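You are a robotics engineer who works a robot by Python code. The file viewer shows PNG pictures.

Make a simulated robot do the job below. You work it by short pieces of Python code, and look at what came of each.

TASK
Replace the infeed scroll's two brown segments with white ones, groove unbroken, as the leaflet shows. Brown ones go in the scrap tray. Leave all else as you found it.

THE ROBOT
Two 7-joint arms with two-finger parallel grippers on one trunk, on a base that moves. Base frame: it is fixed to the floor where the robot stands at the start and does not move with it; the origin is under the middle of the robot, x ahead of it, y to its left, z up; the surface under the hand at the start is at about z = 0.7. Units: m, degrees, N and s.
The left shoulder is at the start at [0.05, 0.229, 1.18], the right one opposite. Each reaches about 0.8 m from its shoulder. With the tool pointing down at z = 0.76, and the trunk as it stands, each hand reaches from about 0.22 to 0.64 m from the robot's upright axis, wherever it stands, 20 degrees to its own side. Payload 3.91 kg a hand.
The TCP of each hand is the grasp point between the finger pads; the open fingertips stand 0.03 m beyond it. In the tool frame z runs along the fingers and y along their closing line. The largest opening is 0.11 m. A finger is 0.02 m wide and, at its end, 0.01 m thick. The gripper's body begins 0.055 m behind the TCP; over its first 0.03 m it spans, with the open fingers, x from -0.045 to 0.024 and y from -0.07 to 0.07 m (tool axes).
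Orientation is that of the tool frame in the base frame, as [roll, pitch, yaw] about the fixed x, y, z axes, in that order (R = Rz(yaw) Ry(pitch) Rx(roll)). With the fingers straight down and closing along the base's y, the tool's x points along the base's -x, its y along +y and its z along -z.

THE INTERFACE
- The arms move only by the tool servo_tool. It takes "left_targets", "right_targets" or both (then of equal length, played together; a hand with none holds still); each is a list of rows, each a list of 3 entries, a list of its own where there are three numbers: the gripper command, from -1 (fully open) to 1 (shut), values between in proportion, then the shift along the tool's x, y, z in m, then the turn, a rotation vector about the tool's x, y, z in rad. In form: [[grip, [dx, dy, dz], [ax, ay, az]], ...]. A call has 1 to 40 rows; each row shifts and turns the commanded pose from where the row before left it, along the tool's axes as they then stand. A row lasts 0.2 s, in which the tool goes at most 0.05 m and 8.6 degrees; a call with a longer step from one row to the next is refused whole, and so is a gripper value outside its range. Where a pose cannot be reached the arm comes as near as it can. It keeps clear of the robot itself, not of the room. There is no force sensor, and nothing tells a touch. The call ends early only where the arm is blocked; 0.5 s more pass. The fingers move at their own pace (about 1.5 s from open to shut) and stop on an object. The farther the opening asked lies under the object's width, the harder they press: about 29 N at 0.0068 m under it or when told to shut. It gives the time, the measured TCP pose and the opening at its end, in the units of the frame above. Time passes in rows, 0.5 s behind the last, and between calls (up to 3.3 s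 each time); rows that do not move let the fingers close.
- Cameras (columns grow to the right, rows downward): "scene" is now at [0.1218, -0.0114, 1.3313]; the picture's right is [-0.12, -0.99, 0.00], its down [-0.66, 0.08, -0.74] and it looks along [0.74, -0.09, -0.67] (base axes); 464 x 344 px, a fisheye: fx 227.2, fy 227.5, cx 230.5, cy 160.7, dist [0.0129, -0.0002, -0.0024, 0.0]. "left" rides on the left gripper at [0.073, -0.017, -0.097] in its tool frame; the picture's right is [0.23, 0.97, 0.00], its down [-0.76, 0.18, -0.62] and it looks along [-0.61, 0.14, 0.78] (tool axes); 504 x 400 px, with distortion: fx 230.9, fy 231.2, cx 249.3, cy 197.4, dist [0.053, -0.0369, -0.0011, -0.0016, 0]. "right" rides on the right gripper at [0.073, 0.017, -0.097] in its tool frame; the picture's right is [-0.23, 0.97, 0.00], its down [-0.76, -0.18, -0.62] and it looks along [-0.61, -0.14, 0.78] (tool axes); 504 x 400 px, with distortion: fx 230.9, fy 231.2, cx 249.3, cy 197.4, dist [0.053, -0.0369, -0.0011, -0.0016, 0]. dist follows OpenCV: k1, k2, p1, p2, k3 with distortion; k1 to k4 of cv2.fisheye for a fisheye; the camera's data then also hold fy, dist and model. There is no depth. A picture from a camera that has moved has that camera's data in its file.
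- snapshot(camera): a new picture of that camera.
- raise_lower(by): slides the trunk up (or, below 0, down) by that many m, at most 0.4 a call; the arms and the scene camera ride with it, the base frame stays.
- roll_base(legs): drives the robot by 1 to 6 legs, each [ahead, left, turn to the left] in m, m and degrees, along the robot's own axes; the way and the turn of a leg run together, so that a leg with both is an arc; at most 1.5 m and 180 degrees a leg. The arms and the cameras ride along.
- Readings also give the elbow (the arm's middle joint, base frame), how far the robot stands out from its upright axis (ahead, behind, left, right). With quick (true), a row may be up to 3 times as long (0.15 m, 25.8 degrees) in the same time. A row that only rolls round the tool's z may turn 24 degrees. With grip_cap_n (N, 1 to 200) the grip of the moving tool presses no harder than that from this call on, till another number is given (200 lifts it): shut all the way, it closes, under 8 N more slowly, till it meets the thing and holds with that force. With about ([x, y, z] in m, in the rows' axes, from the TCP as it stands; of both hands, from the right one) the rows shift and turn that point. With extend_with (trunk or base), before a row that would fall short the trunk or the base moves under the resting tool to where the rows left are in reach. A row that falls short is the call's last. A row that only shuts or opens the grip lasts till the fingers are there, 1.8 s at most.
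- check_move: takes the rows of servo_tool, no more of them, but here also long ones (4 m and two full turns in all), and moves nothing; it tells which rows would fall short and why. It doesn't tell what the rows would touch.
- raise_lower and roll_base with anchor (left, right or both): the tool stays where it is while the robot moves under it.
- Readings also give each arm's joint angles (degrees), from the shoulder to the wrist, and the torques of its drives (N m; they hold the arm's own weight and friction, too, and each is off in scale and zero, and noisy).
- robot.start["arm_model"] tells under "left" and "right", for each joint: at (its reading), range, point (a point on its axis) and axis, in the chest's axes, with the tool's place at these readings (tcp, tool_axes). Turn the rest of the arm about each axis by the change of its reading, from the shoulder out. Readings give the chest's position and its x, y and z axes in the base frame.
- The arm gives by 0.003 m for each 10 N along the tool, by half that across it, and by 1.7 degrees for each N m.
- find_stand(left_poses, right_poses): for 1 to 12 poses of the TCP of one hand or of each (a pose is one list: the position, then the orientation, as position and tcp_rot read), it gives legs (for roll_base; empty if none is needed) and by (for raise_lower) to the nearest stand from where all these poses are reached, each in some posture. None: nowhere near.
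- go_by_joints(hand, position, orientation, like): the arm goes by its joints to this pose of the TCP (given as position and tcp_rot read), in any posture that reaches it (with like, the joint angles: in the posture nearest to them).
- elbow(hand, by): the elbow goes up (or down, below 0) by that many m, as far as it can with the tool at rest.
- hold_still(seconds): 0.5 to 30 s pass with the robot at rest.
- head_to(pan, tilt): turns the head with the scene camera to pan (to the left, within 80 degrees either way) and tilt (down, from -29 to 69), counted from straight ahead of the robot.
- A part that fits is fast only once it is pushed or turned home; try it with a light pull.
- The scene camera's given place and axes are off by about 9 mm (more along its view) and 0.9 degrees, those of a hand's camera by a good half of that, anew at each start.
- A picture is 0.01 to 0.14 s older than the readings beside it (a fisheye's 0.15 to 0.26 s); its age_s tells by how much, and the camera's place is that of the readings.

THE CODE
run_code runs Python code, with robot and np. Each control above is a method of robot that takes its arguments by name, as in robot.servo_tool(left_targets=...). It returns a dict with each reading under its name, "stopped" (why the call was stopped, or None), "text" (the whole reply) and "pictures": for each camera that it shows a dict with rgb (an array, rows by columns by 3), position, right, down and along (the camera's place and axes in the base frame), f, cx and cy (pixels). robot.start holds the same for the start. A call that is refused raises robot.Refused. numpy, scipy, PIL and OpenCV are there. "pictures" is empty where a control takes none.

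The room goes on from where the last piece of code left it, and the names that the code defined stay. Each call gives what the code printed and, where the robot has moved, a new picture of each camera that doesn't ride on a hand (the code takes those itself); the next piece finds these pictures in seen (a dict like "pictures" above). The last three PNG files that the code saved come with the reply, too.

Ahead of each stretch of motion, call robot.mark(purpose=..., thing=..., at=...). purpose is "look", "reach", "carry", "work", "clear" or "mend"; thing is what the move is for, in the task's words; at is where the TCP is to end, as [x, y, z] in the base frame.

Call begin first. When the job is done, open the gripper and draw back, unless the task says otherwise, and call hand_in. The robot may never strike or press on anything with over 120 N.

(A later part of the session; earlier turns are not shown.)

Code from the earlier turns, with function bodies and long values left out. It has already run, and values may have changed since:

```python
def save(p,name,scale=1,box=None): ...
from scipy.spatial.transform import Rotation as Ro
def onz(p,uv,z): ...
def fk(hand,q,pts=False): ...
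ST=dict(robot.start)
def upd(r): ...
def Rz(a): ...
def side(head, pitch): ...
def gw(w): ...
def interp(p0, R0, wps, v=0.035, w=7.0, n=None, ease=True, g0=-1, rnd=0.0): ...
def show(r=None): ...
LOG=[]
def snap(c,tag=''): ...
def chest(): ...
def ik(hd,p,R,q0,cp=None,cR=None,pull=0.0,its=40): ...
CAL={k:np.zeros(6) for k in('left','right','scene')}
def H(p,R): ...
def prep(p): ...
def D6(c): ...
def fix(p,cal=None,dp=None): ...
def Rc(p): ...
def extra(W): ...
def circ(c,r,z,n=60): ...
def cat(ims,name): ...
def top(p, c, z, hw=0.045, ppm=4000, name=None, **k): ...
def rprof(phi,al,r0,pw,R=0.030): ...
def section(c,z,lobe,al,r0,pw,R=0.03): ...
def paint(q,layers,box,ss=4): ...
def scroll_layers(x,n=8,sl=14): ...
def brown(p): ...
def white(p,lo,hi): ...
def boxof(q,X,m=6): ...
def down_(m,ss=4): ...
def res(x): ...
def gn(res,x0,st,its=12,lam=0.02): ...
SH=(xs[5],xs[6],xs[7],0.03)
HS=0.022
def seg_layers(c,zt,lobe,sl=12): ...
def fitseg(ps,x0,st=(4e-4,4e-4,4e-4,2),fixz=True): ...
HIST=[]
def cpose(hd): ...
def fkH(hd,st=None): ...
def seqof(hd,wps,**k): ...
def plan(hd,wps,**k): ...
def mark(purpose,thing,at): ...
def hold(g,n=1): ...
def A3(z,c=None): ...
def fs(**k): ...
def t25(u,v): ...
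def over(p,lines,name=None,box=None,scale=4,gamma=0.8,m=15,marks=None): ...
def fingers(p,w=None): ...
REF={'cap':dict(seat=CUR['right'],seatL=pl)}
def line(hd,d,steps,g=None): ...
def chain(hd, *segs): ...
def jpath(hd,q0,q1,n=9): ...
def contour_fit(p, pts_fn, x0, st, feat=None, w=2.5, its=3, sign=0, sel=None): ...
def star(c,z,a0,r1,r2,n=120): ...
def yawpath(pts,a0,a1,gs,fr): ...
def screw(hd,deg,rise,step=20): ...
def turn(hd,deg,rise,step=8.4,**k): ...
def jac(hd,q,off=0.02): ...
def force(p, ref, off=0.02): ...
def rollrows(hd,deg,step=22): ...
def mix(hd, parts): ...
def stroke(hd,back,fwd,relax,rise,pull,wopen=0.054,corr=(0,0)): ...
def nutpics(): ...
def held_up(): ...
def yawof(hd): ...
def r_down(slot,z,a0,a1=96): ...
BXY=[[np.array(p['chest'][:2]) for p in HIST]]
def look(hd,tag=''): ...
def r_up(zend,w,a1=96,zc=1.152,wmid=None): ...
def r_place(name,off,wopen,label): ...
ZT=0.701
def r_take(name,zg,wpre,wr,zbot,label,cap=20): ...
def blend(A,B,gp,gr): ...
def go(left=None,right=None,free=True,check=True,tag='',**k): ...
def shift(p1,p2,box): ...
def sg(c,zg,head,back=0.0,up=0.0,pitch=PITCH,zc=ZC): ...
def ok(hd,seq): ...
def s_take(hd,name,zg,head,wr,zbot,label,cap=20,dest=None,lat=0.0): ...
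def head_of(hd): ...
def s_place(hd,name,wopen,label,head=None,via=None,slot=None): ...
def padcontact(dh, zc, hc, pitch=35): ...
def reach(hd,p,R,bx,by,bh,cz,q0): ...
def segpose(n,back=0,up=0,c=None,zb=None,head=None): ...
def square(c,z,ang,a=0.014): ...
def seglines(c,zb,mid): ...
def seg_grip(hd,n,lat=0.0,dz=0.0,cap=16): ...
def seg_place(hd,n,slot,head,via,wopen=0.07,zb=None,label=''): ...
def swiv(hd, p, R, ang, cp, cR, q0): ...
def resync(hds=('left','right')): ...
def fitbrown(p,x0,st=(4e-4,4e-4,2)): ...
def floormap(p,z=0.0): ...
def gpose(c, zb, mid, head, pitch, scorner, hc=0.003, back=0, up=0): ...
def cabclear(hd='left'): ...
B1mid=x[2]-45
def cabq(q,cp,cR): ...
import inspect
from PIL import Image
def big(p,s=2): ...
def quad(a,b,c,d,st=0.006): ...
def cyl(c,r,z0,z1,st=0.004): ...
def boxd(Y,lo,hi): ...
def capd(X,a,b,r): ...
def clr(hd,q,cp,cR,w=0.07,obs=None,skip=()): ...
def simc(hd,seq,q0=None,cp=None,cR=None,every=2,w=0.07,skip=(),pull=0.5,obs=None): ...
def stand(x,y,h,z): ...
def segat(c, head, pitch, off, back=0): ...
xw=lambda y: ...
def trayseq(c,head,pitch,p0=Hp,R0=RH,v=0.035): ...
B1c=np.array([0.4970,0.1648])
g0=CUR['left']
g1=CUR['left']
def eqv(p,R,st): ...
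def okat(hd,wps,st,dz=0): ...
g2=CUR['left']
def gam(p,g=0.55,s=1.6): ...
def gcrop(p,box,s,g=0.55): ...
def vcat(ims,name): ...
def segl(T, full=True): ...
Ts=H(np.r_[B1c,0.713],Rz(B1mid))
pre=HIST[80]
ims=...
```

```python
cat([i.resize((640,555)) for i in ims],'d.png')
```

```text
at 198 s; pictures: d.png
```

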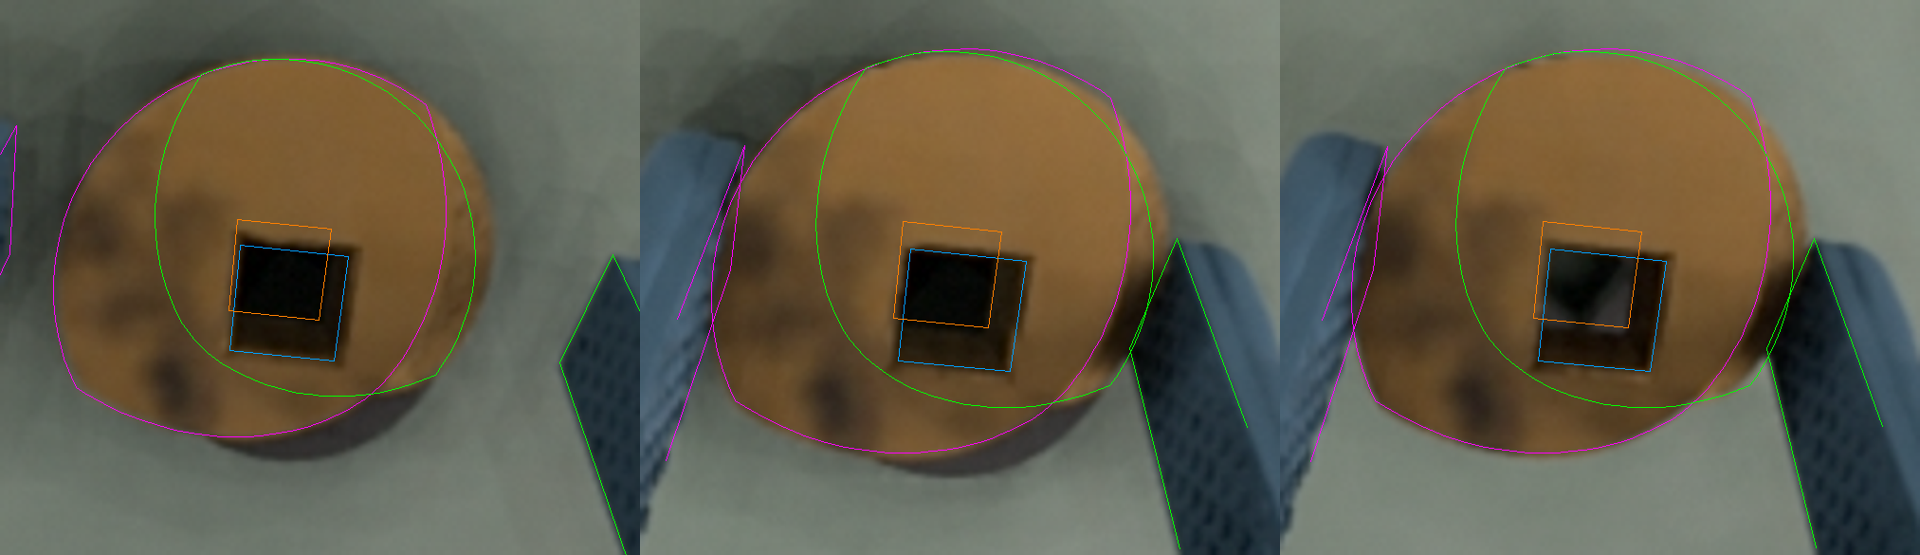

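```python
def standof(r):
    x,y,h=ST['robot x, y, heading']
    for a_,l_,t_ in r:
        x+=a_*np.cos(np.radians(h))-l_*np.sin(np.radians(h)); y+=a_*np.sin(np.radians(h))+l_*np.cos(np.radians(h)); h+=t_
    return x,y,h
import re,ast,time
def fsw(**k):
    t=fs(**k); m=re.search(r'legs: (\[.*\]) by: (\S+)',t)
    if not m: return None,t
    L_=ast.literal_eval(m.group(1)); x,y,h=standof(L_); return (round(x,3),round(y,3),round(h,1),float(m.group(2)),'edge %.3f'%((0.310-0.109*y-x)*0.994),'cab %.3f'%((0.473-0.109*(0.531-x)-y)*0.994)),L_
t0=time.time()
for hd in('left','right'):
  for P_ in((0.80,-0.3),(0.86,-0.3),(0.9,-0.3),(0.86,-0.1),(0.86,0.1),(0.9,-0.5)):
    for head in((-55,) if hd=='left' else (10,)):
        print(hd,P_,head,fsw(**{hd:[(np.r_[P_,0.76],side(head,47))]}))
print(time.time()-t0)
```

```text
left (0.8, -0.3) -55 ((np.float64(0.065), np.float64(-0.128), -52.6, -0.1, 'edge 0.257', 'cab 0.547'), [[0.075, -0.075, 0.0], [0.0, 0.0, -15.0]])
left (0.86, -0.3) -55 ((np.float64(0.079), np.float64(-0.233), -67.6, -0.1, 'edge 0.255', 'cab 0.653'), [[0.15, -0.15, 0.0], [0.0, 0.0, -30.0]])
left (0.9, -0.3) -55 ((np.float64(0.079), np.float64(-0.233), -67.6, -0.1, 'edge 0.255', 'cab 0.653'), [[0.15, -0.15, 0.0], [0.0, 0.0, -30.0]])
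left (0.86, -0.1) -55 ((np.float64(0.052), np.float64(-0.023), -67.6, -0.1, 'edge 0.259', 'cab 0.441'), [[0.0, 0.0, -30.0]])
left (0.86, 0.1) -55 ((np.float64(0.052), np.float64(-0.023), -52.6, -0.1, 'edge 0.259', 'cab 0.441'), [[0.0, 0.0, -15.0]])
left (0.9, -0.5) -55 ((np.float64(0.092), np.float64(-0.338), -67.6, -0.1, 'edge 0.253', 'cab 0.759'), [[0.225, -0.225, 0.0], [0.0, 0.0, -30.0]])
right (0.8, -0.3) 10 ((np.float64(0.097), np.float64(0.037), 22.4, -0.1, 'edge 0.207', 'cab 0.387'), [[0.0, 0.075, 0.0], [0.0, 0.0, 60.0]])
right (0.86, -0.3) 10 ((np.float64(0.111), np.float64(-0.069), 22.4, -0.1, 'edge 0.205', 'cab 0.493'), [[0.075, 0.0, 0.0], [0.0, 0.0, 60.0]])
right (0.9, -0.3) 10 ((np.float64(0.079), np.float64(-0.233), 52.4, -0.1, 'edge 0.255', 'cab 0.653'), [[0.15, -0.15, 0.0], [0.0, 0.0, 90.0]])
right (0.86, -0.1) 10 ((np.float64(0.052), np.float64(-0.023), 52.4, -0.1, 'edge 0.259', 'cab 0.441'), [[0.0, 0.0, 90.0]])
right (0.86, 0.1) 10 ((np.float64(0.038), np.float64(0.082), 52.4, -0.1, 'edge 0.262', 'cab 0.335'), [[-0.075, 0.075, 0.0], [0.0, 0.0, 90.0]])
right (0.9, -0.5) 10 ((np.float64(0.152), np.float64(-0.384), 22.4, -0.1, 'edge 0.199', 'cab 0.811'), [[0.3, -0.225, 0.0], [0.0, 0.0, 60.0]])
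8.527726888656616
at 198 s; pictures: scene
```

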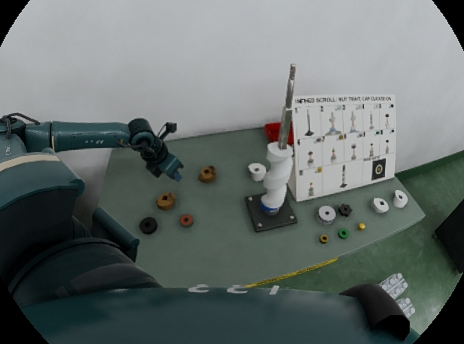

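```python
print(CAL.keys() if hasattr(CAL,'keys') else CAL)
ps=prep(snap('scene'))
q=fix(ps)
known={'bearing':(0.501,0.057,0.713),'disc':(0.4905,0.1625,0.7125),'B2':(0.67,-0.005,0.723),'w1':(0.661,-0.1634,0.723)}
L=[circ(v,r_,v[2]) for v,r_ in zip(known.values(),(0.0185,0.0245,0.007,0.007))]
c0=onz(q,np.array([399,476])/2.4,0.723); print(c0)
over(ps,L+[circ(c0,0.007,0.723)],'a.png',box=(130,155,275,245),scale=12,gamma=0.8)
over(g2,[circ(c0,0.007,0.723),circ(c0,0.03,0.723)],'b.png',box=(200,200,310,280),scale=12,gamma=0.8)
```

```text
dict_keys(['left', 'right', 'scene'])
[0.569 0.113 0.723]
at 198 s; pictures: a.png, b.png
```

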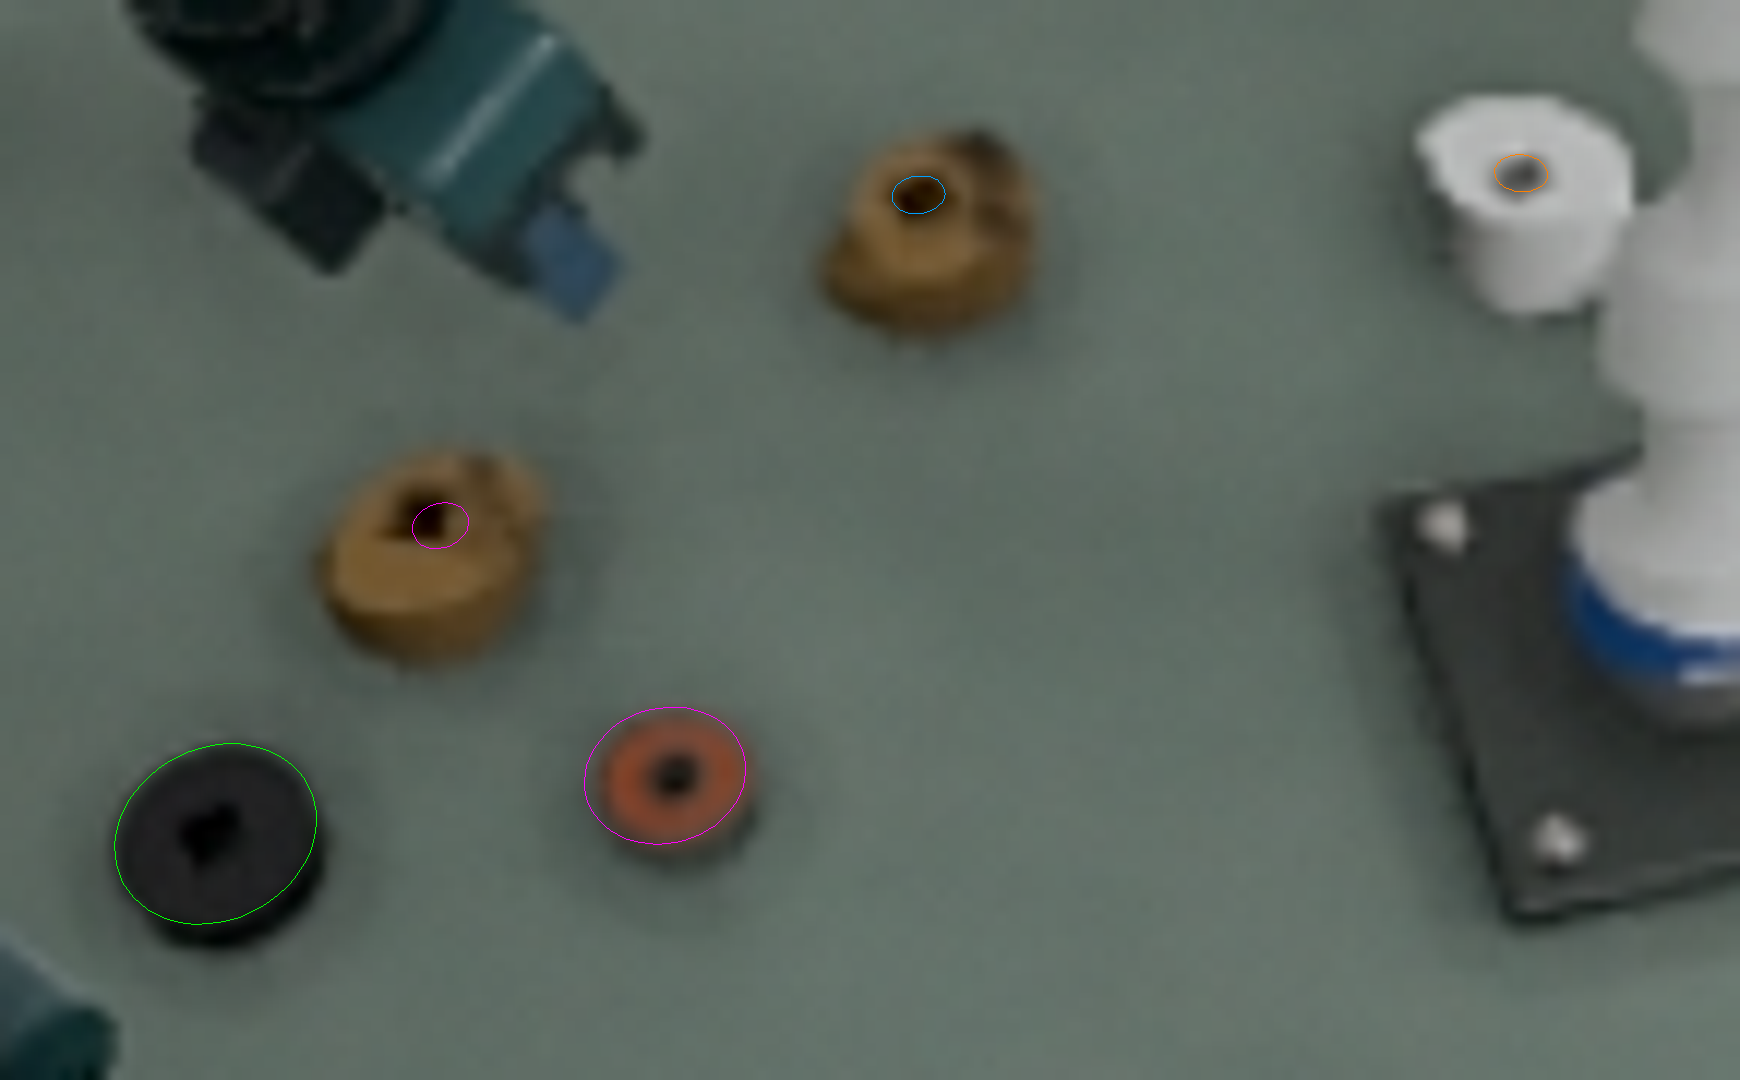

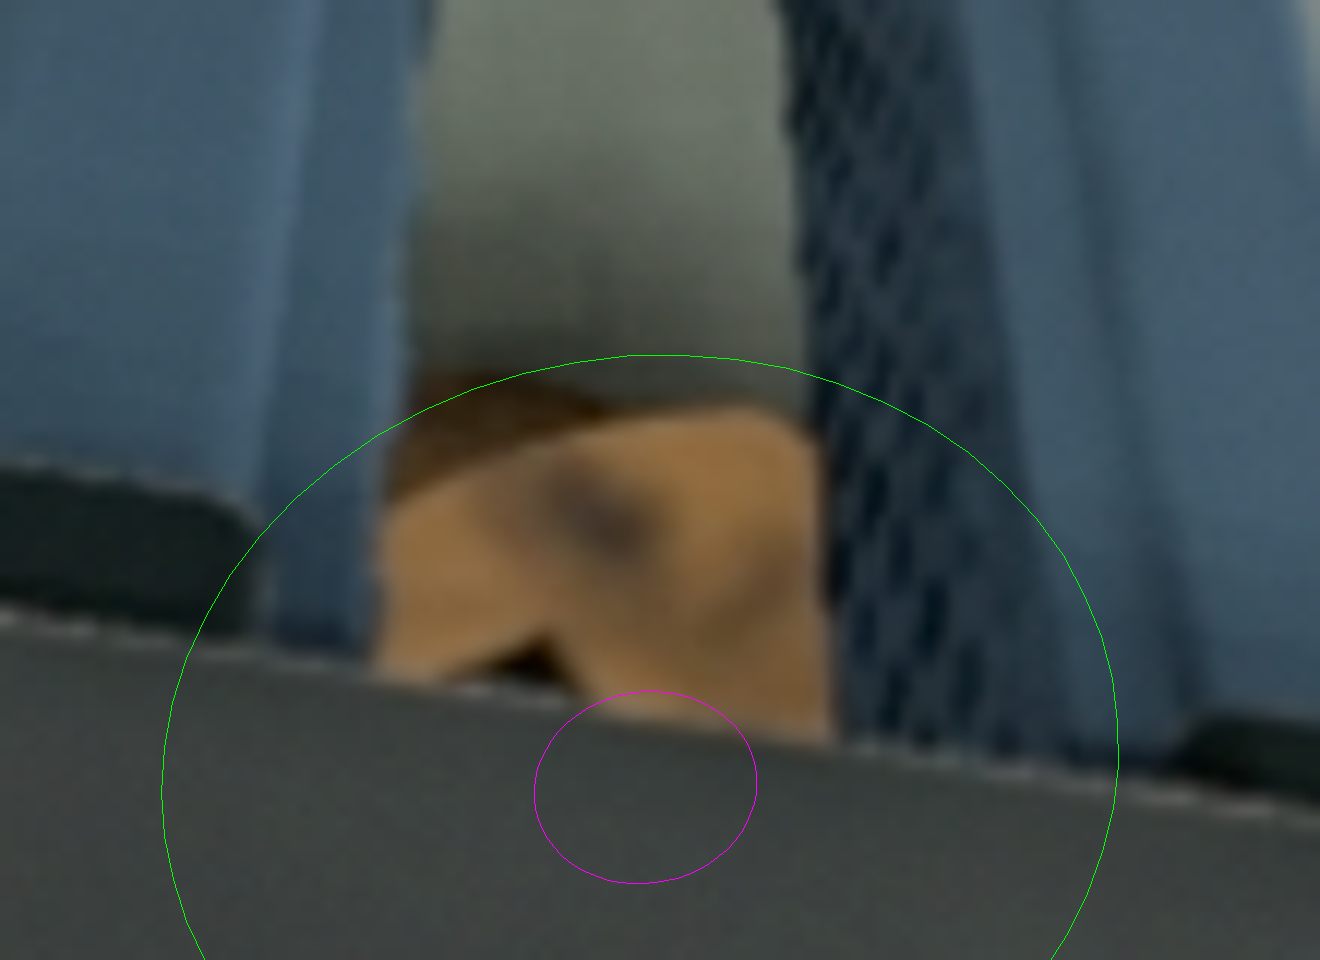

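```python
for l0 in(-160,-130,-100):
    print(fitbrown(ps,[0.571,0.117,0.723,l0],st=(8e-4,8e-4,4)))
print('B2',fitbrown(ps,[0.67,-0.005,0.723,-109],st=(8e-4,8e-4,4)))
x,c=fitbrown(ps,[0.571,0.117,0.723,-130],st=(8e-4,8e-4,4))
B1c=x[:2].copy(); B1mid=x[2]-45
Ts=H(np.r_[B1c,ZT],Rz(B1mid))
over(ps,segl(Ts),'a.png',box=(145,180,190,225),scale=20,gamma=0.8)
over(g2,segl(Ts),'b.png',box=(200,200,310,280),scale=10,gamma=0.8)
print('B2 in hand cam',fitbrown(g2,[0.67,-0.005,0.723,-109]) if False else '')
```

```text
(array([   0.5736,    0.1175, -154.3396]), np.float32(1.7546014))
(array([   0.5736,    0.1176, -153.7555]), np.float32(1.6537714))
(array([   0.5736,    0.1177, -153.3985]), np.float32(1.5943916))
B2 (array([   0.6701,   -0.0051, -123.8067]), np.float32(5.100823))
B2 in hand cam
at 198 s; pictures: a.png, b.png
```

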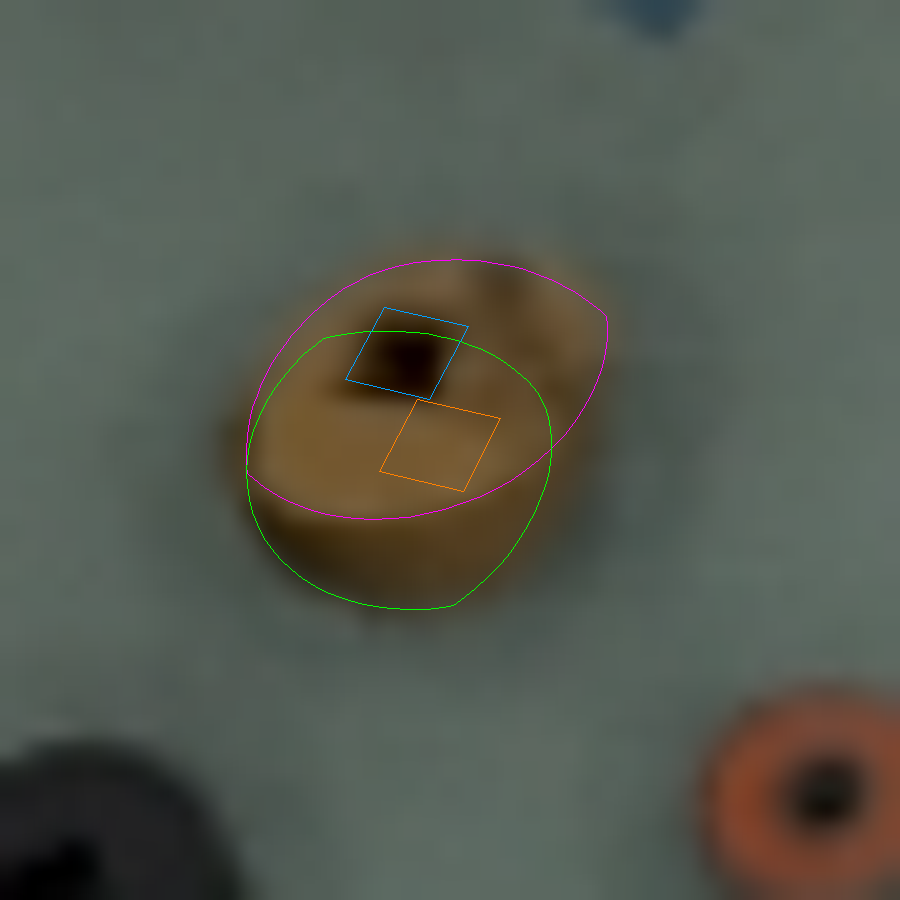

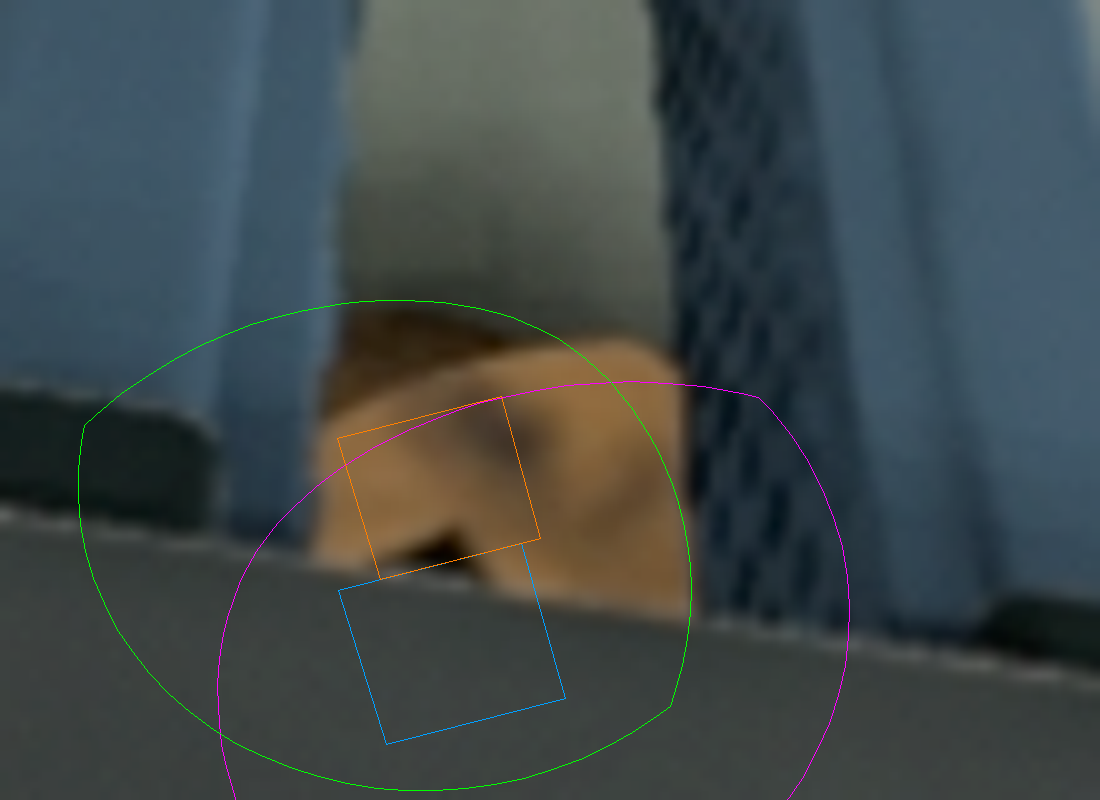

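```python
from scipy.optimize import minimize
zz=np.linspace(0,HS,45); ph=np.arange(0,360,1.5)
SP=np.concatenate([np.c_[rprof(ph-(-45+90*z/HS),*SH)*np.cos(np.radians(ph)),rprof(ph-(-45+90*z/HS),*SH)*np.sin(np.radians(ph)),np.full(len(ph),z-HS/2)] for z in zz])*1000
def width(Rr,t,tip=29.0,hw=9.2,soft=0.12,k=2.5):
    Y=SP@Rr.T+t; d=np.hypot(np.maximum(np.abs(Y[:,0])-hw,0),np.maximum(Y[:,2]-tip,0))*k
    o=0
    for s in(1,-1):
        v=s*Y[:,1]-d; m=v.max(); o+=m+soft*np.log(np.exp((v[v>m-8*soft]-m)/soft).sum())
    return o
def relpose(off,pitch,sc,hc):
    p,R,w=gpose((0,0),0,0,off,pitch,sc,hc); return R.T,R.T@(np.array([0,0,HS/2])-p)*1000,w
def settle(off,pitch,sc,hc,steps=60,tip=29.0,vb=False):
    R0_,t0_,w=relpose(off,pitch,sc,hc); x=np.zeros(5); L_=20.0
    f=lambda x:width(Ro.from_rotvec(x[:3]/L_).as_matrix()@R0_,t0_+[x[3],0,x[4]],tip)
    w0=f(x); g0_=None; out=[]
    for i in range(steps):
        g=np.array([(f(x+0.25*e)-f(x-0.25*e))/0.5 for e in np.eye(5)])
        if i==0: g0_=np.linalg.norm(g)
        x-=g*1.0; 
        if i in(4,19,steps-1): out.append('[d %.1f dw %.2f g %.2f]'%(np.linalg.norm(x),f(x)-w0,np.linalg.norm(g)))
    return 'w %.1f g0 %.2f '%(w*1000,g0_)+' '.join(out)+' x '+str(np.round(x,1))
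# the grips used so far, as (offset, pitch, corner, height)
def corner(zc,hg,pitch=35):
    th=np.radians(pitch); return (0.03-zc)*np.cos(th)-0.0094*np.sin(th),hg-(0.03-zc)*np.sin(th)-0.0094*np.cos(th)
print(corner(.016,.0182),corner(.02,.0159))
print('land-left',settle(-83,35,*corner(.016,.0182)))
print('land-right',settle(104,35,*corner(.02,.0159)))
print('diag',settle(-6,70,-0.004,0.002))
for pitch in(35,45,55):
    for off in(90,104,115):
        print(pitch,off,settle(off,pitch,0.0028 if pitch==35 else 0.001,0.0022,steps=40))
```

```text
(np.float64(0.006076510118346051), np.float64(0.0024699006747688343)) (np.float64(0.002799901941190084), np.float64(0.002464206420173019))
land-left w 48.3 g0 0.24 [d 0.9 dw -0.14 g 0.57] [d 3.2 dw -0.46 g 0.44] [d 7.4 dw -1.02 g 0.08] x [-3.8 -1.1  2.4 -5.2  2.5]
land-right w 47.8 g0 0.35 [d 0.8 dw -0.05 g 0.47] [d 2.4 dw -0.30 g 0.10] [d 5.4 dw -0.55 g 0.06] x [-2.  -0.4  1.6 -4.8  0. ]
diag w 60.0 g0 0.85 [d 6.9 dw -10.46 g 0.97] [d 18.2 dw -25.19 g 1.47] [d 27.8 dw -56.40 g 0.82] x [11.8  3.2 16.4 -2.3 18.7]
35 90 w 49.1 g0 0.67 [d 1.7 dw -0.74 g 0.46] [d 3.3 dw -1.05 g 0.35] [d 5.5 dw -1.42 g 0.12] x [-4.2 -0.5  3.  -1.8  0.1]
35 104 w 47.8 g0 0.49 [d 0.9 dw -0.08 g 0.51] [d 2.5 dw -0.35 g 0.10] [d 4.2 dw -0.51 g 0.07] x [-1.4 -0.4  1.1 -3.8  0. ]
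35 115 w 48.6 g0 0.94 [d 1.8 dw -1.02 g 0.25] [d 3.8 dw -1.35 g 0.10] [d 5.1 dw -1.47 g 0.06] x [ 0.7 -0.3 -0.4 -5.   0.1]
45 90 w 49.1 g0 0.62 [d 1.6 dw -0.70 g 0.37] [d 3.5 dw -1.09 g 0.34] [d 5.8 dw -1.48 g 0.12] x [-3.7 -0.5  3.8 -2.4  0.5]
45 104 w 48.2 g0 0.85 [d 1.2 dw -0.12 g 0.64] [d 2.9 dw -0.50 g 0.13] [d 4.6 dw -0.67 g 0.08] x [-1.2 -0.5  1.4 -4.2  0.4]
45 115 w 49.1 g0 0.99 [d 1.9 dw -1.23 g 0.29] [d 4.1 dw -1.62 g 0.10] [d 5.4 dw -1.74 g 0.07] x [ 0.6 -0.7 -0.5 -5.3  0.4]
55 90 w 49.1 g0 0.59 [d 1.7 dw -0.77 g 0.37] [d 4.2 dw -1.34 g 0.26] [d 6.5 dw -1.68 g 0.11] x [-3.2 -0.5  4.9 -2.7  0.5]
55 104 w 48.2 g0 0.59 [d 1.1 dw -0.07 g 0.62] [d 2.9 dw -0.46 g 0.12] [d 4.7 dw -0.63 g 0.08] x [-1.1 -0.7  1.9 -4.   0.5]
55 115 w 49.1 g0 1.15 [d 1.8 dw -1.22 g 0.39] [d 3.9 dw -1.58 g 0.09] [d 5.2 dw -1.70 g 0.07] x [ 0.3 -0.8 -0.2 -5.1  0.6]
at 198 s; pictures: none, as the robot has not moved
```

```python
L_=[(i,p['cam'],p['tag'],p.get('w')) for i,p in enumerate(LOG) if 96<=i<=130]; print(L_)
ids=[i for i,p in enumerate(LOG) if p['cam']=='left' and 98<=i<=116]
print(ids)
ims=[gcrop(LOG[i],(175,110,335,250),3.0,0.8) for i in ids]
cat(ims[:4],'a.png'); 
if len(ims)>4: cat(ims[4:8],'b.png')
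```

```text
[(96, 'right', 'W1 free', 0.0696), (97, 'left', 'B1 hover', 0.0722), (98, 'right', 'B1 hover', 0.0736), (99, 'left', 'B1 grip', 0.0496), (100, 'right', '', 0.0736), (101, 'left', 'B1 lift', 0.0494), (102, 'right', '', 0.0736), (103, 'left', 'W2 hover', 0.0494), (104, 'right', 'W2 hover', 0.072), (105, 'right', 'W2 grip', 0.0483), (106, 'left', '', 0.0494), (107, 'right', 'W2 lift', 0.0484), (108, 'left', '', 0.0493), (109, 'right', 'W2 up', 0.0484), (110, 'right', 'W2 wait', 0.0484), (111, 'left', '', 0.0), (112, 'right', '', 0.0484), (113, 'scene', '', None), (114, 'left', 'W2 low/B2 hover', 0.0725), (115, 'right', 'W2 low/B2 hover', 0.0484), (116, 'right', 'W2 free', 0.0685), (117, 'left', '', 0.0725), (118, 'left', 'B2 grip', 0.0483), (119, 'right', '', 0.0685), (120, 'left', 'B2 up', 0.0479), (121, 'right', 'B2 up', 0.0685), (122, 'left', 'B2 low', 0.0477), (123, 'left', 'B2 free', 0.0696), (124, 'scene', '', None), (125, 'left', 'B1 way', 0.0801), (126, 'right', 'B1 way', 0.0685), (127, 'left', 'B1 hover2', 0.0801), (128, 'left', '', 0.0801), (129, 'left', '', 0.0801), (130, 'right', '', 0.0685)]
[99, 101, 103, 106, 108, 111, 114]
at 198 s; pictures: a.png, b.png
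```

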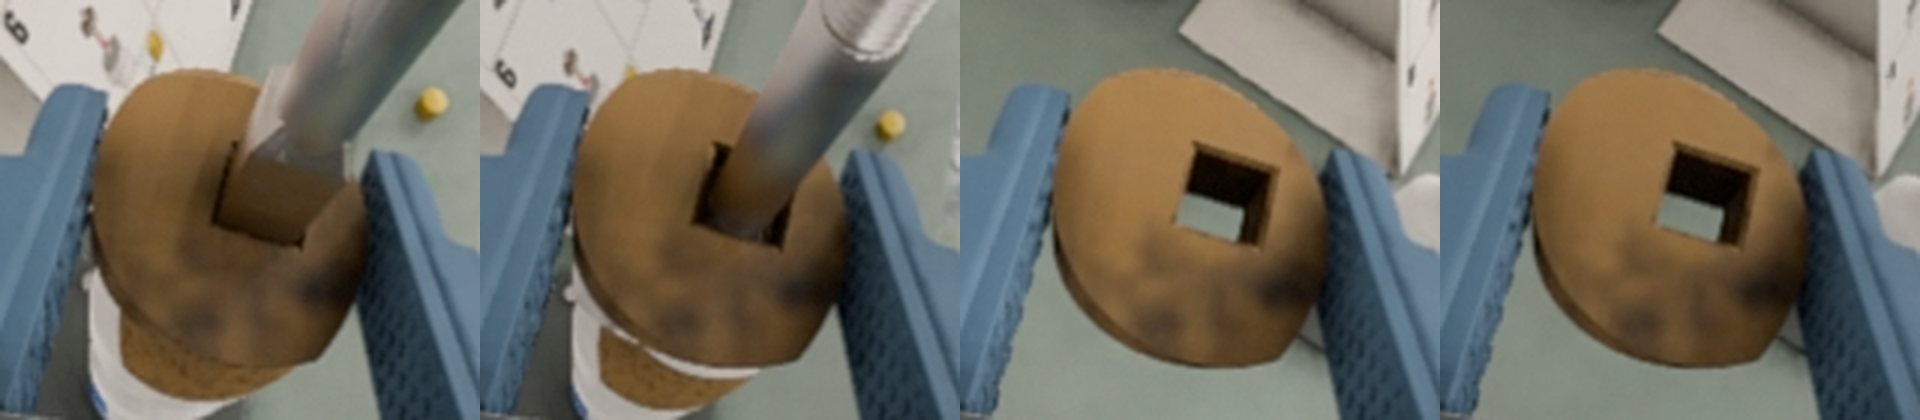

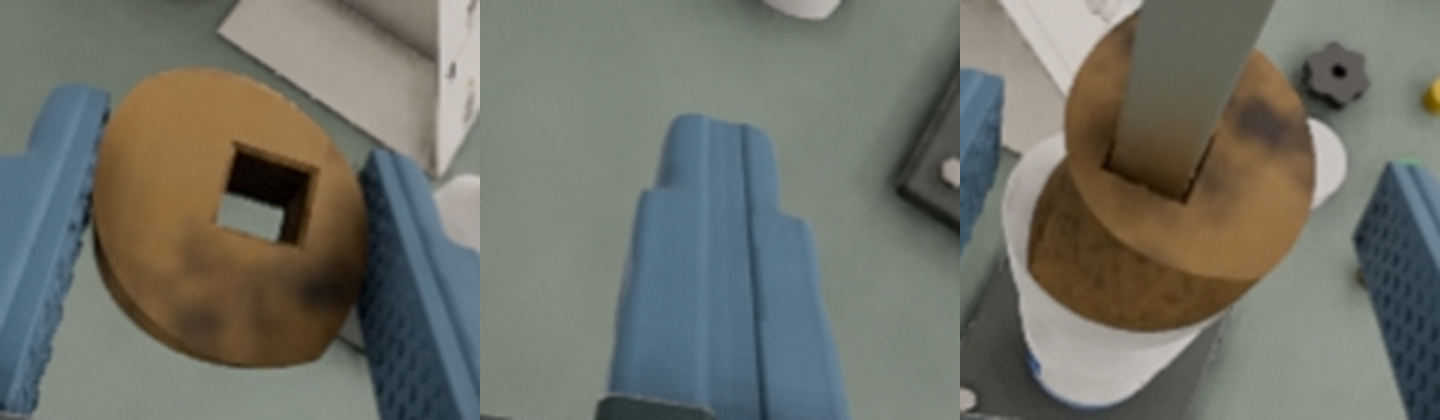

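```python
print('topdown',settle(90,90,-0.0094,0.0015,steps=40)); print('topdown',settle(90,90,-0.0094,0.005,steps=40)); print('p80',settle(90,80,-0.007,0.0015,steps=40)); print('p80 97',settle(97,80,-0.007,0.0015,steps=40))
GP=40
def lr(c,mid,zb=ZT,pitch=GP,off=104,sc=0.0025,hc=0.0024,back=0,up=0):
    return gpose(c,zb,mid,mid+off,pitch,sc,hc,back,up)[:2]
def tilt(p,R,c,deg):
    # pitch hand and segment forward about the segment's front bottom edge
    u=np.r_[R[:2,2]/np.linalg.norm(R[:2,2]),0]; piv=np.array(c)+u*0.026; M=Ro.from_rotvec(R[:,1]*np.radians(deg)*np.sign(R[:,1]@np.cross([0,0,1],u))).as_matrix(); return piv+M@(p-piv),M@R
def traypose(c,head,tl=6): 
    p,R=lr(c,head-104,0.7055); return tilt(p,R,np.r_[c,0.7055],tl)
def stxy(y,d): return 0.310-0.109*y-d/0.994,y
qL=np.array(ST['left_joint angles'])
keys={'B1':lr(B1c,B1mid),'B2':lr((0.67,-0.005),-160),'near':traypose((0.832,-0.303),-62),'far':traypose((0.856,-0.368),-66)}
for k,(p,R) in keys.items(): print(k,p,R[:,2])
for y,d,h,cz in((-0.14,0.265,-37.6,0.95),(-0.18,0.265,-37.6,0.95),(-0.08,0.275,-60,1.0),(-0.12,0.275,-60,1.0),(-0.12,0.275,-60,1.07),(-0.10,0.275,-52,1.0),(-0.14,0.275,-52,1.0),(-0.14,0.275,-52,1.07)):
    x,_=stxy(y,d); c_,R_=stand(x,y,h,cz); S_=c_+R_@np.array([0.05,0.229,0]); print('== stand %.3f %.3f'%(x,y),h,cz,'shoulder',S_)
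    for k,(p,R) in keys.items():
        q,E=swiv('left',p,R,85,c_,R_,[80,60,-100,70,-90,40,0])
        if q is None: print('  ',k,'out of reach'); continue
        cl=clr('left',q,c_,R_,0.066); print('  ',k,'dist %.3f'%np.linalg.norm(p-R[:,2]*0.19-S_),np.round(q).astype(int).tolist(),sorted((v[0],kk,v[1]) for kk,v in cl.items())[:4])
```

```text
topdown w 49.1 g0 0.62 [d 1.2 dw -0.28 g 0.82] [d 4.1 dw -1.04 g 0.48] [d 6.9 dw -1.47 g 0.22] x [0.3 1.1 4.9 0.2 4.7]
topdown w 49.1 g0 0.56 [d 2.0 dw -0.86 g 0.25] [d 4.4 dw -1.36 g 0.15] [d 6.3 dw -1.62 g 0.09] x [0.2 0.4 5.7 0.2 2.6]
p80 w 49.1 g0 0.60 [d 1.3 dw -0.53 g 0.24] [d 4.0 dw -1.04 g 0.51] [d 6.8 dw -1.47 g 0.21] x [-0.5  1.1  5.  -0.   4.4]
p80 97 w 48.9 g0 0.79 [d 1.2 dw -0.04 g 0.63] [d 3.6 dw -0.63 g 0.45] [d 6.1 dw -0.97 g 0.11] x [-0.3  1.3  3.2 -0.4  5. ]
B1 [0.5687 0.1325 0.7299] [-0.0635 -0.7634 -0.6428]
B2 [0.6569 0.0036 0.7299] [ 0.4284 -0.6351 -0.6428]
near [ 0.8214 -0.296   0.7385] [ 0.3261 -0.6133 -0.7193]
far [ 0.8459 -0.3603  0.7385] [ 0.2825 -0.6346 -0.7193]
== stand 0.059 -0.140 -37.6 0.95 shoulder [0.238  0.0109 0.95  ]
   B1 dist 0.445 [112, 125, -114, 94, -53, 83, -90] [(0.03, 'table', 'body'), (0.074, 'cab', 'upper'), (0.233, 'wall', 'body'), (0.246, 'scroll', 'upper')]
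   B2 dist 0.369 [120, 116, -127, 113, -85, 39, -27] [(0.03, 'table', 'body'), (0.092, 'cab', 'upper'), (0.146, 'scroll', 'fing'), (0.189, 'wall', 'fing')]
   near dist 0.560 [77, 44, -80, 55, -84, 43, -21] [(0.006, 'tray', 'fing'), (0.032, 'leaflet', 'body'), (0.046, 'table', 'body'), (0.058, 'wall', 'body')]
   far out of reach
== stand 0.063 -0.180 -37.6 0.95 shoulder [ 0.2424 -0.0291  0.95  ]
   B1 dist 0.467 [111, 126, -112, 88, -52, 88, -95] [(0.03, 'table', 'body'), (0.113, 'cab', 'upper'), (0.221, 'scroll', 'upper'), (0.233, 'wall', 'body')]
   B2 dist 0.380 [115, 121, -122, 111, -77, 42, -38] [(0.03, 'table', 'body'), (0.122, 'cab', 'upper'), (0.146, 'scroll', 'fing'), (0.189, 'wall', 'fing')]
   near dist 0.544 [75, 51, -78, 62, -84, 44, -21] [(0.006, 'tray', 'fing'), (0.032, 'leaflet', 'body'), (0.046, 'table', 'body'), (0.058, 'wall', 'body')]
   far dist 0.594 [80, 34, -82, 35, -71, 47, -38] [(0.006, 'tray', 'fing'), (0.024, 'scroll', 'upper'), (0.025, 'leaflet', 'body'), (0.038, 'wall', 'body')]
== stand 0.042 -0.080 -60 1.0 shoulder [ 0.2654 -0.0088  1.    ]
   B1 dist 0.451 [109, 151, -110, 92, -57, 83, -97] [(0.03, 'table', 'body'), (0.098, 'cab', 'upper'), (0.22, 'scroll', 'upper'), (0.233, 'shaft', 'upper')]
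   B2 dist 0.368 [111, 144, -120, 113, -86, 37, -36] [(0.03, 'table', 'body'), (0.109, 'cab', 'upper'), (0.146, 'scroll', 'fing'), (0.189, 'wall', 'fing')]
   near dist 0.537 [49, 69, -54, 64, -90, 38, -16] [(0.006, 'tray', 'fing'), (0.032, 'leaflet', 'body'), (0.046, 'table', 'body'), (0.058, 'wall', 'body')]
   far dist 0.589 [67, 54, -71, 39, -75, 41, -35] [(0.006, 'tray', 'fing'), (0.025, 'leaflet', 'body'), (0.038, 'wall', 'body'), (0.044, 'scroll', 'upper')]
== stand 0.046 -0.120 -60 1.0 shoulder [ 0.2697 -0.0488  1.    ]
   B1 dist 0.475 [109, 152, -108, 86, -57, 89, -102] [(0.03, 'table', 'body'), (0.137, 'cab', 'upper'), (0.197, 'scroll', 'upper'), (0.209, 'shaft', 'upper')]
   B2 dist 0.381 [110, 149, -117, 110, -78, 40, -47] [(0.03, 'table', 'body'), (0.142, 'cab', 'upper'), (0.146, 'scroll', 'fing'), (0.189, 'wall', 'fing')]
   near dist 0.522 [33, 73, -38, 70, -90, 39, -18] [(0.006, 'tray', 'fing'), (0.032, 'leaflet', 'body'), (0.046, 'table', 'body'), (0.058, 'wall', 'body')]
   far dist 0.570 [60, 62, -64, 50, -78, 41, -32] [(0.006, 'tray', 'fing'), (0.025, 'leaflet', 'body'), (0.038, 'wall', 'body'), (0.045, 'scroll', 'upper')]
== stand 0.046 -0.120 -60 1.07 shoulder [ 0.2697 -0.0488  1.07  ]
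   B1 dist 0.501 [117, 151, -117, 78, -61, 87, -109] [(0.03, 'table', 'body'), (0.15, 'cab', 'fore'), (0.209, 'shaft', 'upper'), (0.224, 'scroll', 'upper')]
   B2 dist 0.413 [117, 149, -128, 102, -257, -36, 124] [(0.03, 'table', 'body'), (0.146, 'scroll', 'fing'), (0.156, 'cab', 'upper'), (0.189, 'wall', 'fing')]
   near dist 0.543 [29, 66, -39, 62, -87, 33, -26] [(0.006, 'tray', 'fing'), (0.032, 'leaflet', 'body'), (0.046, 'table', 'body'), (0.058, 'wall', 'body')]
   far dist 0.589 [54, 55, -61, 38, -71, 36, -44] [(0.006, 'tray', 'fing'), (0.025, 'leaflet', 'body'), (0.034, 'scroll', 'upper'), (0.038, 'wall', 'body')]
== stand 0.044 -0.100 -52 1.0 shoulder [0.2555 0.0016 1.    ]
   B1 dist 0.452 [112, 142, -114, 92, -237, -82, 84] [(0.03, 'table', 'body'), (0.089, 'cab', 'upper'), (0.233, 'wall', 'body'), (0.234, 'scroll', 'upper')]
   B2 dist 0.373 [115, 134, -125, 112, -87, 36, -33] [(0.03, 'table', 'body'), (0.102, 'cab', 'upper'), (0.146, 'scroll', 'fing'), (0.189, 'wall', 'fing')]
   near dist 0.550 [62, 59, -68, 59, -88, 39, -19] [(0.006, 'tray', 'fing'), (0.032, 'leaflet', 'body'), (0.046, 'table', 'body'), (0.058, 'wall', 'body')]
   far dist 0.602 [73, 41, -77, 28, -70, 43, -42] [(0.006, 'tray', 'fing'), (0.022, 'scroll', 'upper'), (0.025, 'leaflet', 'body'), (0.038, 'wall', 'body')]
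== stand 0.049 -0.140 -52 1.0 shoulder [ 0.2598 -0.0384  1.    ]
   B1 dist 0.474 [111, 143, -112, 86, -236, -88, 79] [(0.03, 'table', 'body'), (0.128, 'cab', 'upper'), (0.21, 'scroll', 'upper'), (0.222, 'shaft', 'upper')]
   B2 dist 0.385 [113, 139, -122, 110, -79, 39, -44] [(0.03, 'table', 'body'), (0.134, 'cab', 'upper'), (0.146, 'scroll', 'fing'), (0.189, 'wall', 'fing')]
   near dist 0.534 [54, 65, -60, 66, -88, 39, -20] [(0.006, 'tray', 'fing'), (0.032, 'leaflet', 'body'), (0.046, 'table', 'body'), (0.058, 'wall', 'body')]
   far dist 0.583 [69, 51, -73, 43, -75, 41, -36] [(0.006, 'tray', 'fing'), (0.025, 'leaflet', 'body'), (0.037, 'scroll', 'upper'), (0.038, 'wall', 'body')]
== stand 0.049 -0.140 -52 1.07 shoulder [ 0.2598 -0.0384  1.07  ]
   B1 dist 0.500 [120, 142, -122, 78, -241, -85, 72] [(0.03, 'table', 'body'), (0.143, 'cab', 'upper'), (0.222, 'shaft', 'upper'), (0.233, 'wall', 'body')]
   B2 dist 0.417 [121, 140, -134, 102, -78, 35, -54] [(0.03, 'table', 'body'), (0.146, 'scroll', 'fing'), (0.148, 'cab', 'upper'), (0.189, 'wall', 'fing')]
   near dist 0.554 [47, 59, -57, 57, -84, 33, -29] [(0.006, 'tray', 'fing'), (0.032, 'leaflet', 'body'), (0.046, 'table', 'body'), (0.058, 'wall', 'body')]
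   far dist 0.602 [63, 43, -71, 28, -65, 38, -51] [(0.006, 'tray', 'fing'), (0.015, 'scroll', 'upper'), (0.025, 'leaflet', 'body'), (0.025, 'shaft', 'upper')]
at 198 s; pictures: none, as the robot has not moved
```

```python
STB=(0.041,-0.11,-58); CZ=1.0
p0,R0=cpose('left'); cp,cR=chest(); q=np.array(ST['left_joint angles']); x0,y0,h0=ST['robot x, y, heading']
for f in np.linspace(0,1,5):
    c_,R_=stand(x0+(STB[0]-x0)*f,y0+(STB[1]-y0)*f,h0+(STB[2]-h0)*f,cp[2]); q,e=ik('left',p0,R0,q,c_,R_,0.5); cl=clr('left',q,c_,R_,0.0); print(f,np.round(q),round(e,1),np.round(c_+R_@fk('left',q,True)[2][3],2),sorted((v[0],kk,v[1]) for kk,v in cl.items())[:2])
c_,R_=stand(*STB,CZ); q,e=ik('left',p0,R0,q,c_,R_,0.5); print(np.round(q),e); qB=q.copy()
FAR=((0.852,-0.350),-65); NEAR=((0.828,-0.298),-62)
def totray(p0,R0,spot,v=0.03):
    p,R=traypose(*spot); Rm=side(spot[1],GP)
    return [(p0+[0,0,0.035],R0),(np.array([0.755,-0.08,0.785]),Rm),(np.r_[p[0]-0.035,-0.24,0.795],R),(p+[-0.004,0.008,0.05],R),(p+[0,0,0.012],R)]
pk,Rk=lr(B1c,B1mid); ph_,_=lr(B1c,B1mid,back=0.02,up=0.04)
sq=interp(p0,R0,[(np.array([0.60,0.14,0.785]),side(-70,52)),(ph_,Rk),(pk,Rk)],v=0.03); q=simc('left',sq,q,c_,R_,every=2)
sq=interp(pk,Rk,totray(pk,Rk,FAR)+[traypose(*FAR)],v=0.03,rnd=0.8); q=simc('left',sq,q,c_,R_,every=3,w=0.05)
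pk2,Rk2=lr((0.67,-0.005),-160); pf,Rf=traypose(*FAR)
sq=interp(pf,Rf,[(pf+[-0.01,0.02,0.06],Rf),(np.array([0.80,-0.22,0.80]),Rf),(np.array([0.70,-0.04,0.79]),Rk2),(lr((0.67,-0.005),-160,back=0.02,up=0.04)[0],Rk2),(pk2,Rk2)],v=0.04,rnd=0.8); q=simc('left',sq,q,c_,R_,every=3,w=0.066)
sq=interp(pk2,Rk2,totray(pk2,Rk2,NEAR)+[traypose(*NEAR)],v=0.03,rnd=0.8); q=simc('left',sq,q,c_,R_,every=3,w=0.05); qN=q.copy()
```

```text
0.0 [  96.   91. -121.  112. -108.   48.   21.] 0.0 [0.43 0.37 1.06] [(0.057, 'cab', 'upper'), (0.099, 'table', 'body')]
0.25 [  93.  103. -118.  114. -106.   48.   14.] 0.0 [0.41 0.35 1.06] [(0.065, 'cab', 'upper'), (0.099, 'table', 'body')]
0.5 [  90.  115. -115.  114. -103.   47.    6.] 0.0 [0.39 0.33 1.06] [(0.084, 'cab', 'upper'), (0.099, 'table', 'body')]
0.75 [  87.  125. -114.  113.  -98.   45.   -3.] 0.0 [0.37 0.3  1.07] [(0.099, 'table', 'body'), (0.111, 'cab', 'upper')]
1.0 [  85.  135. -114.  110.  -91.   43.  -14.] 0.0 [0.35 0.27 1.08] [(0.099, 'table', 'body'), (0.144, 'cab', 'upper')]
[  80.  139. -100.  114.  -85.   53.  -15.] 0.0029230401395702664
0 [0.625 0.095 0.766] [81, 141, -100, 114, -81, 52, -21] err 0.0 el [0.32 0.27 1.03]
2 [0.612 0.117 0.775] [78, 146, -102, 109, -61, 48, -53] err 0.0 el [0.29 0.27 1.05]
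4 [0.6   0.14  0.785] [69, 146, -106, 102, -31, 49, -90] err 0.0 el [0.3  0.27 1.08]
6 [0.585 0.146 0.777] [73, 144, -110, 94, -26, 62, -105] err 0.0 el [0.31 0.27 1.06]
8 [0.57  0.152 0.77 ] [76, 140, -114, 87, -23, 75, -119] err 0.0 el [0.33 0.27 1.05]
10 [0.569 0.133 0.73 ] [79, 137, -121, 88, -22, 68, -122] err 0.0 el [0.34 0.27 1.03]
worst {'scroll': (0.202, 'body', 0), 'shaft': (0.224, 'upper', 0), 'leaflet': (0.301, 'fing', 0), 'tray': (0.336, 'fing', 0), 'cab': (0.112, 'upper', 1), 'wall': (0.211, 'body', 0), 'table': (0.03, 'body', 10)}
0 [0.569 0.133 0.744] [76, 137, -118, 89, -21, 69, -122] err 0.0 el [0.34 0.27 1.04]
3 [0.612 0.083 0.77 ] [70, 134, -111, 94, -15, 59, -113] err 0.0 el [0.36 0.26 1.06]
6 [0.67  0.018 0.776] [66, 126, -104, 96, -12, 44, -101] err 0.0 el [0.4  0.24 1.06]
9 [ 0.727 -0.048  0.782] [59, 117, -94, 95, -12, 31, -88] err 0.0 el [0.45 0.21 1.06]
12 [ 0.768 -0.122  0.788] [41, 107, -72, 91, -24, 23, -66] err 0.0 el [0.5  0.16 1.06]
15 [ 0.795 -0.204  0.793] [32, 92, -48, 83, -64, 32, -30] err 0.0 el [0.53 0.12 1.  ]
18 [ 0.822 -0.287  0.792] [49, 73, -47, 68, -87, 47, -22] err 0.0 el [0.56 0.05 0.94]
21 [ 0.841 -0.341  0.753] [55, 58, -48, 51, -91, 47, -28] err 0.0 el [ 0.56 -0.02  0.91]
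22 [ 0.842 -0.342  0.738] [54, 57, -48, 49, -90, 46, -30] err 0.0 el [ 0.56 -0.03  0.91]
worst {'scroll': (0.058, 'upper', 22), 'shaft': (0.081, 'upper', 22), 'leaflet': (0.027, 'body', 22), 'tray': (0.007, 'body', 22), 'cab': (0.13, 'upper', 0), 'wall': (0.041, 'body', 21), 'table': (0.044, 'body', 0)}
0 [ 0.839 -0.336  0.757] [55, 60, -49, 53, -91, 47, -27] err 0.0 el [ 0.56 -0.02  0.91]
3 [ 0.81  -0.254  0.799] [45, 81, -49, 75, -80, 43, -22] err 0.0 el [0.55 0.08 0.96]
6 [ 0.76  -0.149  0.796] [44, 105, -69, 96, -54, 21, -34] err 0.0 el [0.5  0.16 1.05]
9 [ 0.703 -0.048  0.789] [67, 124, -98, 109, -43, 16, -52] err 0.0 el [0.41 0.23 1.06]
12 [0.652 0.011 0.747] [81, 135, -114, 112, -41, 19, -67] err 0.0 el [0.35 0.27 1.02]
13 [0.657 0.004 0.73 ] [83, 132, -118, 111, -41, 17, -68] err 0.0 el [0.36 0.26 1.01]
worst {'scroll': (0.069, 'upper', 0), 'shaft': (0.091, 'upper', 0), 'leaflet': (0.029, 'body', 0), 'tray': (0.011, 'fing', 0), 'cab': (0.128, 'upper', 12), 'wall': (0.043, 'body', 0), 'table': (0.03, 'body', 13)}
0 [0.657 0.004 0.744] [80, 133, -114, 112, -40, 17, -67] err 0.0 el [0.36 0.26 1.03]
3 [ 0.706 -0.039  0.775] [73, 123, -103, 105, -38, 20, -61] err 0.0 el [0.41 0.24 1.04]
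6 [ 0.759 -0.102  0.786] [67, 109, -92, 95, -43, 23, -52] err 0.0 el [0.47 0.19 1.03]
9 [ 0.773 -0.187  0.792] [57, 97, -76, 91, -70, 27, -22] err 0.0 el [0.52 0.15 1.02]
12 [ 0.801 -0.266  0.791] [62, 82, -71, 79, -84, 37, -12] err 0.0 el [0.55 0.08 0.98]
15 [ 0.817 -0.291  0.738] [59, 73, -72, 68, -81, 33, -18] err 0.0 el [0.56 0.04 0.95]
worst {'scroll': (0.101, 'fore', 15), 'shaft': (0.124, 'fore', 15), 'leaflet': (0.031, 'body', 15), 'tray': (0.01, 'fing', 15), 'cab': (0.133, 'upper', 0), 'wall': (0.062, 'body', 14), 'table': (0.044, 'body', 0)}
at 198 s; pictures: none, as the robot has not moved
```

```python
mark('mend','stand for reaching the fallen brown segment and the scrap tray',cpose('left')[0])
r=upd(robot.roll_base(legs=[[0.045,-0.0755,0],[0,0,-20.4]],anchor='left')); print(r['stopped'],r['text'][-200:]); show()
```

```text
None ]
stands out: [0.454, 0.295, 0.657, 0.598]
chest position: [0.0414, -0.1066, 1.0785]
chest axes: [[0.5339, -0.8456, 0.0001], [0.8456, 0.5339, 0.0001], [-0.0001, 0.0, 1.0]]
head pan, tilt: [32.0, 42.0]
left [0.6271 0.09   0.7627] [179.8 -19.9 -43.7] w 0.0001 q [  94.  137. -116.  110.  -96.   49.  -13.] el [0.34 0.27 1.06]
right [-0.105  -0.6978  0.8625] [-179.8  -49.9  -63. ] w 0.0685 q [  48.  100.  -72.  126.   31.  -32. -111.] el [-0.4  -0.42  1.11]
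t 203.7 stopped None chest [0.0414, -0.1066, 1.0785] [0.0408, -0.1102, -57.9]
at 204 s; pictures: scene
```

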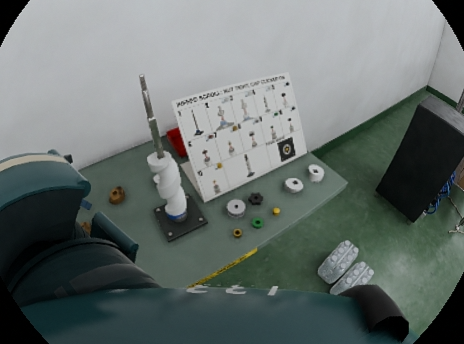

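```python
r=upd(robot.raise_lower(by=-0.075,anchor='left')); print(r['stopped']); show()
BXY.append([]); resync()
pk,Rk=lr(B1c,B1mid); ph_,_=lr(B1c,B1mid,back=0.012,up=0.03)
mark('mend','brown segment that slid onto the table',pk)
wps=[(np.array([0.60,0.135,0.785]),side(-70,52),gw(0.045)),(ph_+[0,0,0.008],Rk,gw(0.072)),(ph_,Rk,gw(0.072))]
sq=seqof('left',wps,v=0.03,rnd=0.7); simc('left',sq,every=3); print(ok('left',sq))
```

```text
None
left [0.6269 0.0902 0.7628] [179.8 -19.9 -43.7] w 0.0001 q [  89.  140. -102.  114.  -90.   59.  -13.] el [0.32 0.28 1.  ]
right [-0.1046 -0.6984  0.7884] [-179.8  -49.9  -62.9] w 0.0685 q [  47.  100.  -72.  126.   30.  -32. -110.] el [-0.4  -0.42  1.03]
t 205.5 stopped None chest [0.04, -0.1078, 1.0047] [0.0408, -0.1102, -57.9]
left moved [-1.08  1.69 -0.04 -0.09  0.1   0.59]
right moved [-223.42  -75.08  -73.57    0.03    0.05  -35.25]
0 [0.624 0.096 0.766] [89, 142, -102, 114, -86, 57, -20] err 0.0 el [0.31 0.28 1.01]
3 [0.607 0.124 0.78 ] [75, 146, -104, 107, -50, 47, -67] err 0.0 el [0.29 0.28 1.06]
6 [0.586 0.139 0.777] [77, 144, -110, 96, -32, 61, -100] err 0.0 el [0.3  0.28 1.05]
9 [0.57  0.144 0.76 ] [80, 140, -116, 88, -26, 73, -117] err 0.0 el [0.32 0.27 1.04]
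worst {'scroll': (0.203, 'body', 0), 'shaft': (0.227, 'upper', 0), 'leaflet': (0.301, 'fing', 0), 'tray': (0.337, 'fing', 0), 'cab': (0.106, 'upper', 1), 'wall': (0.212, 'cam', 0), 'table': (0.06, 'body', 9)}
OK
at 205 s; pictures: scene
```

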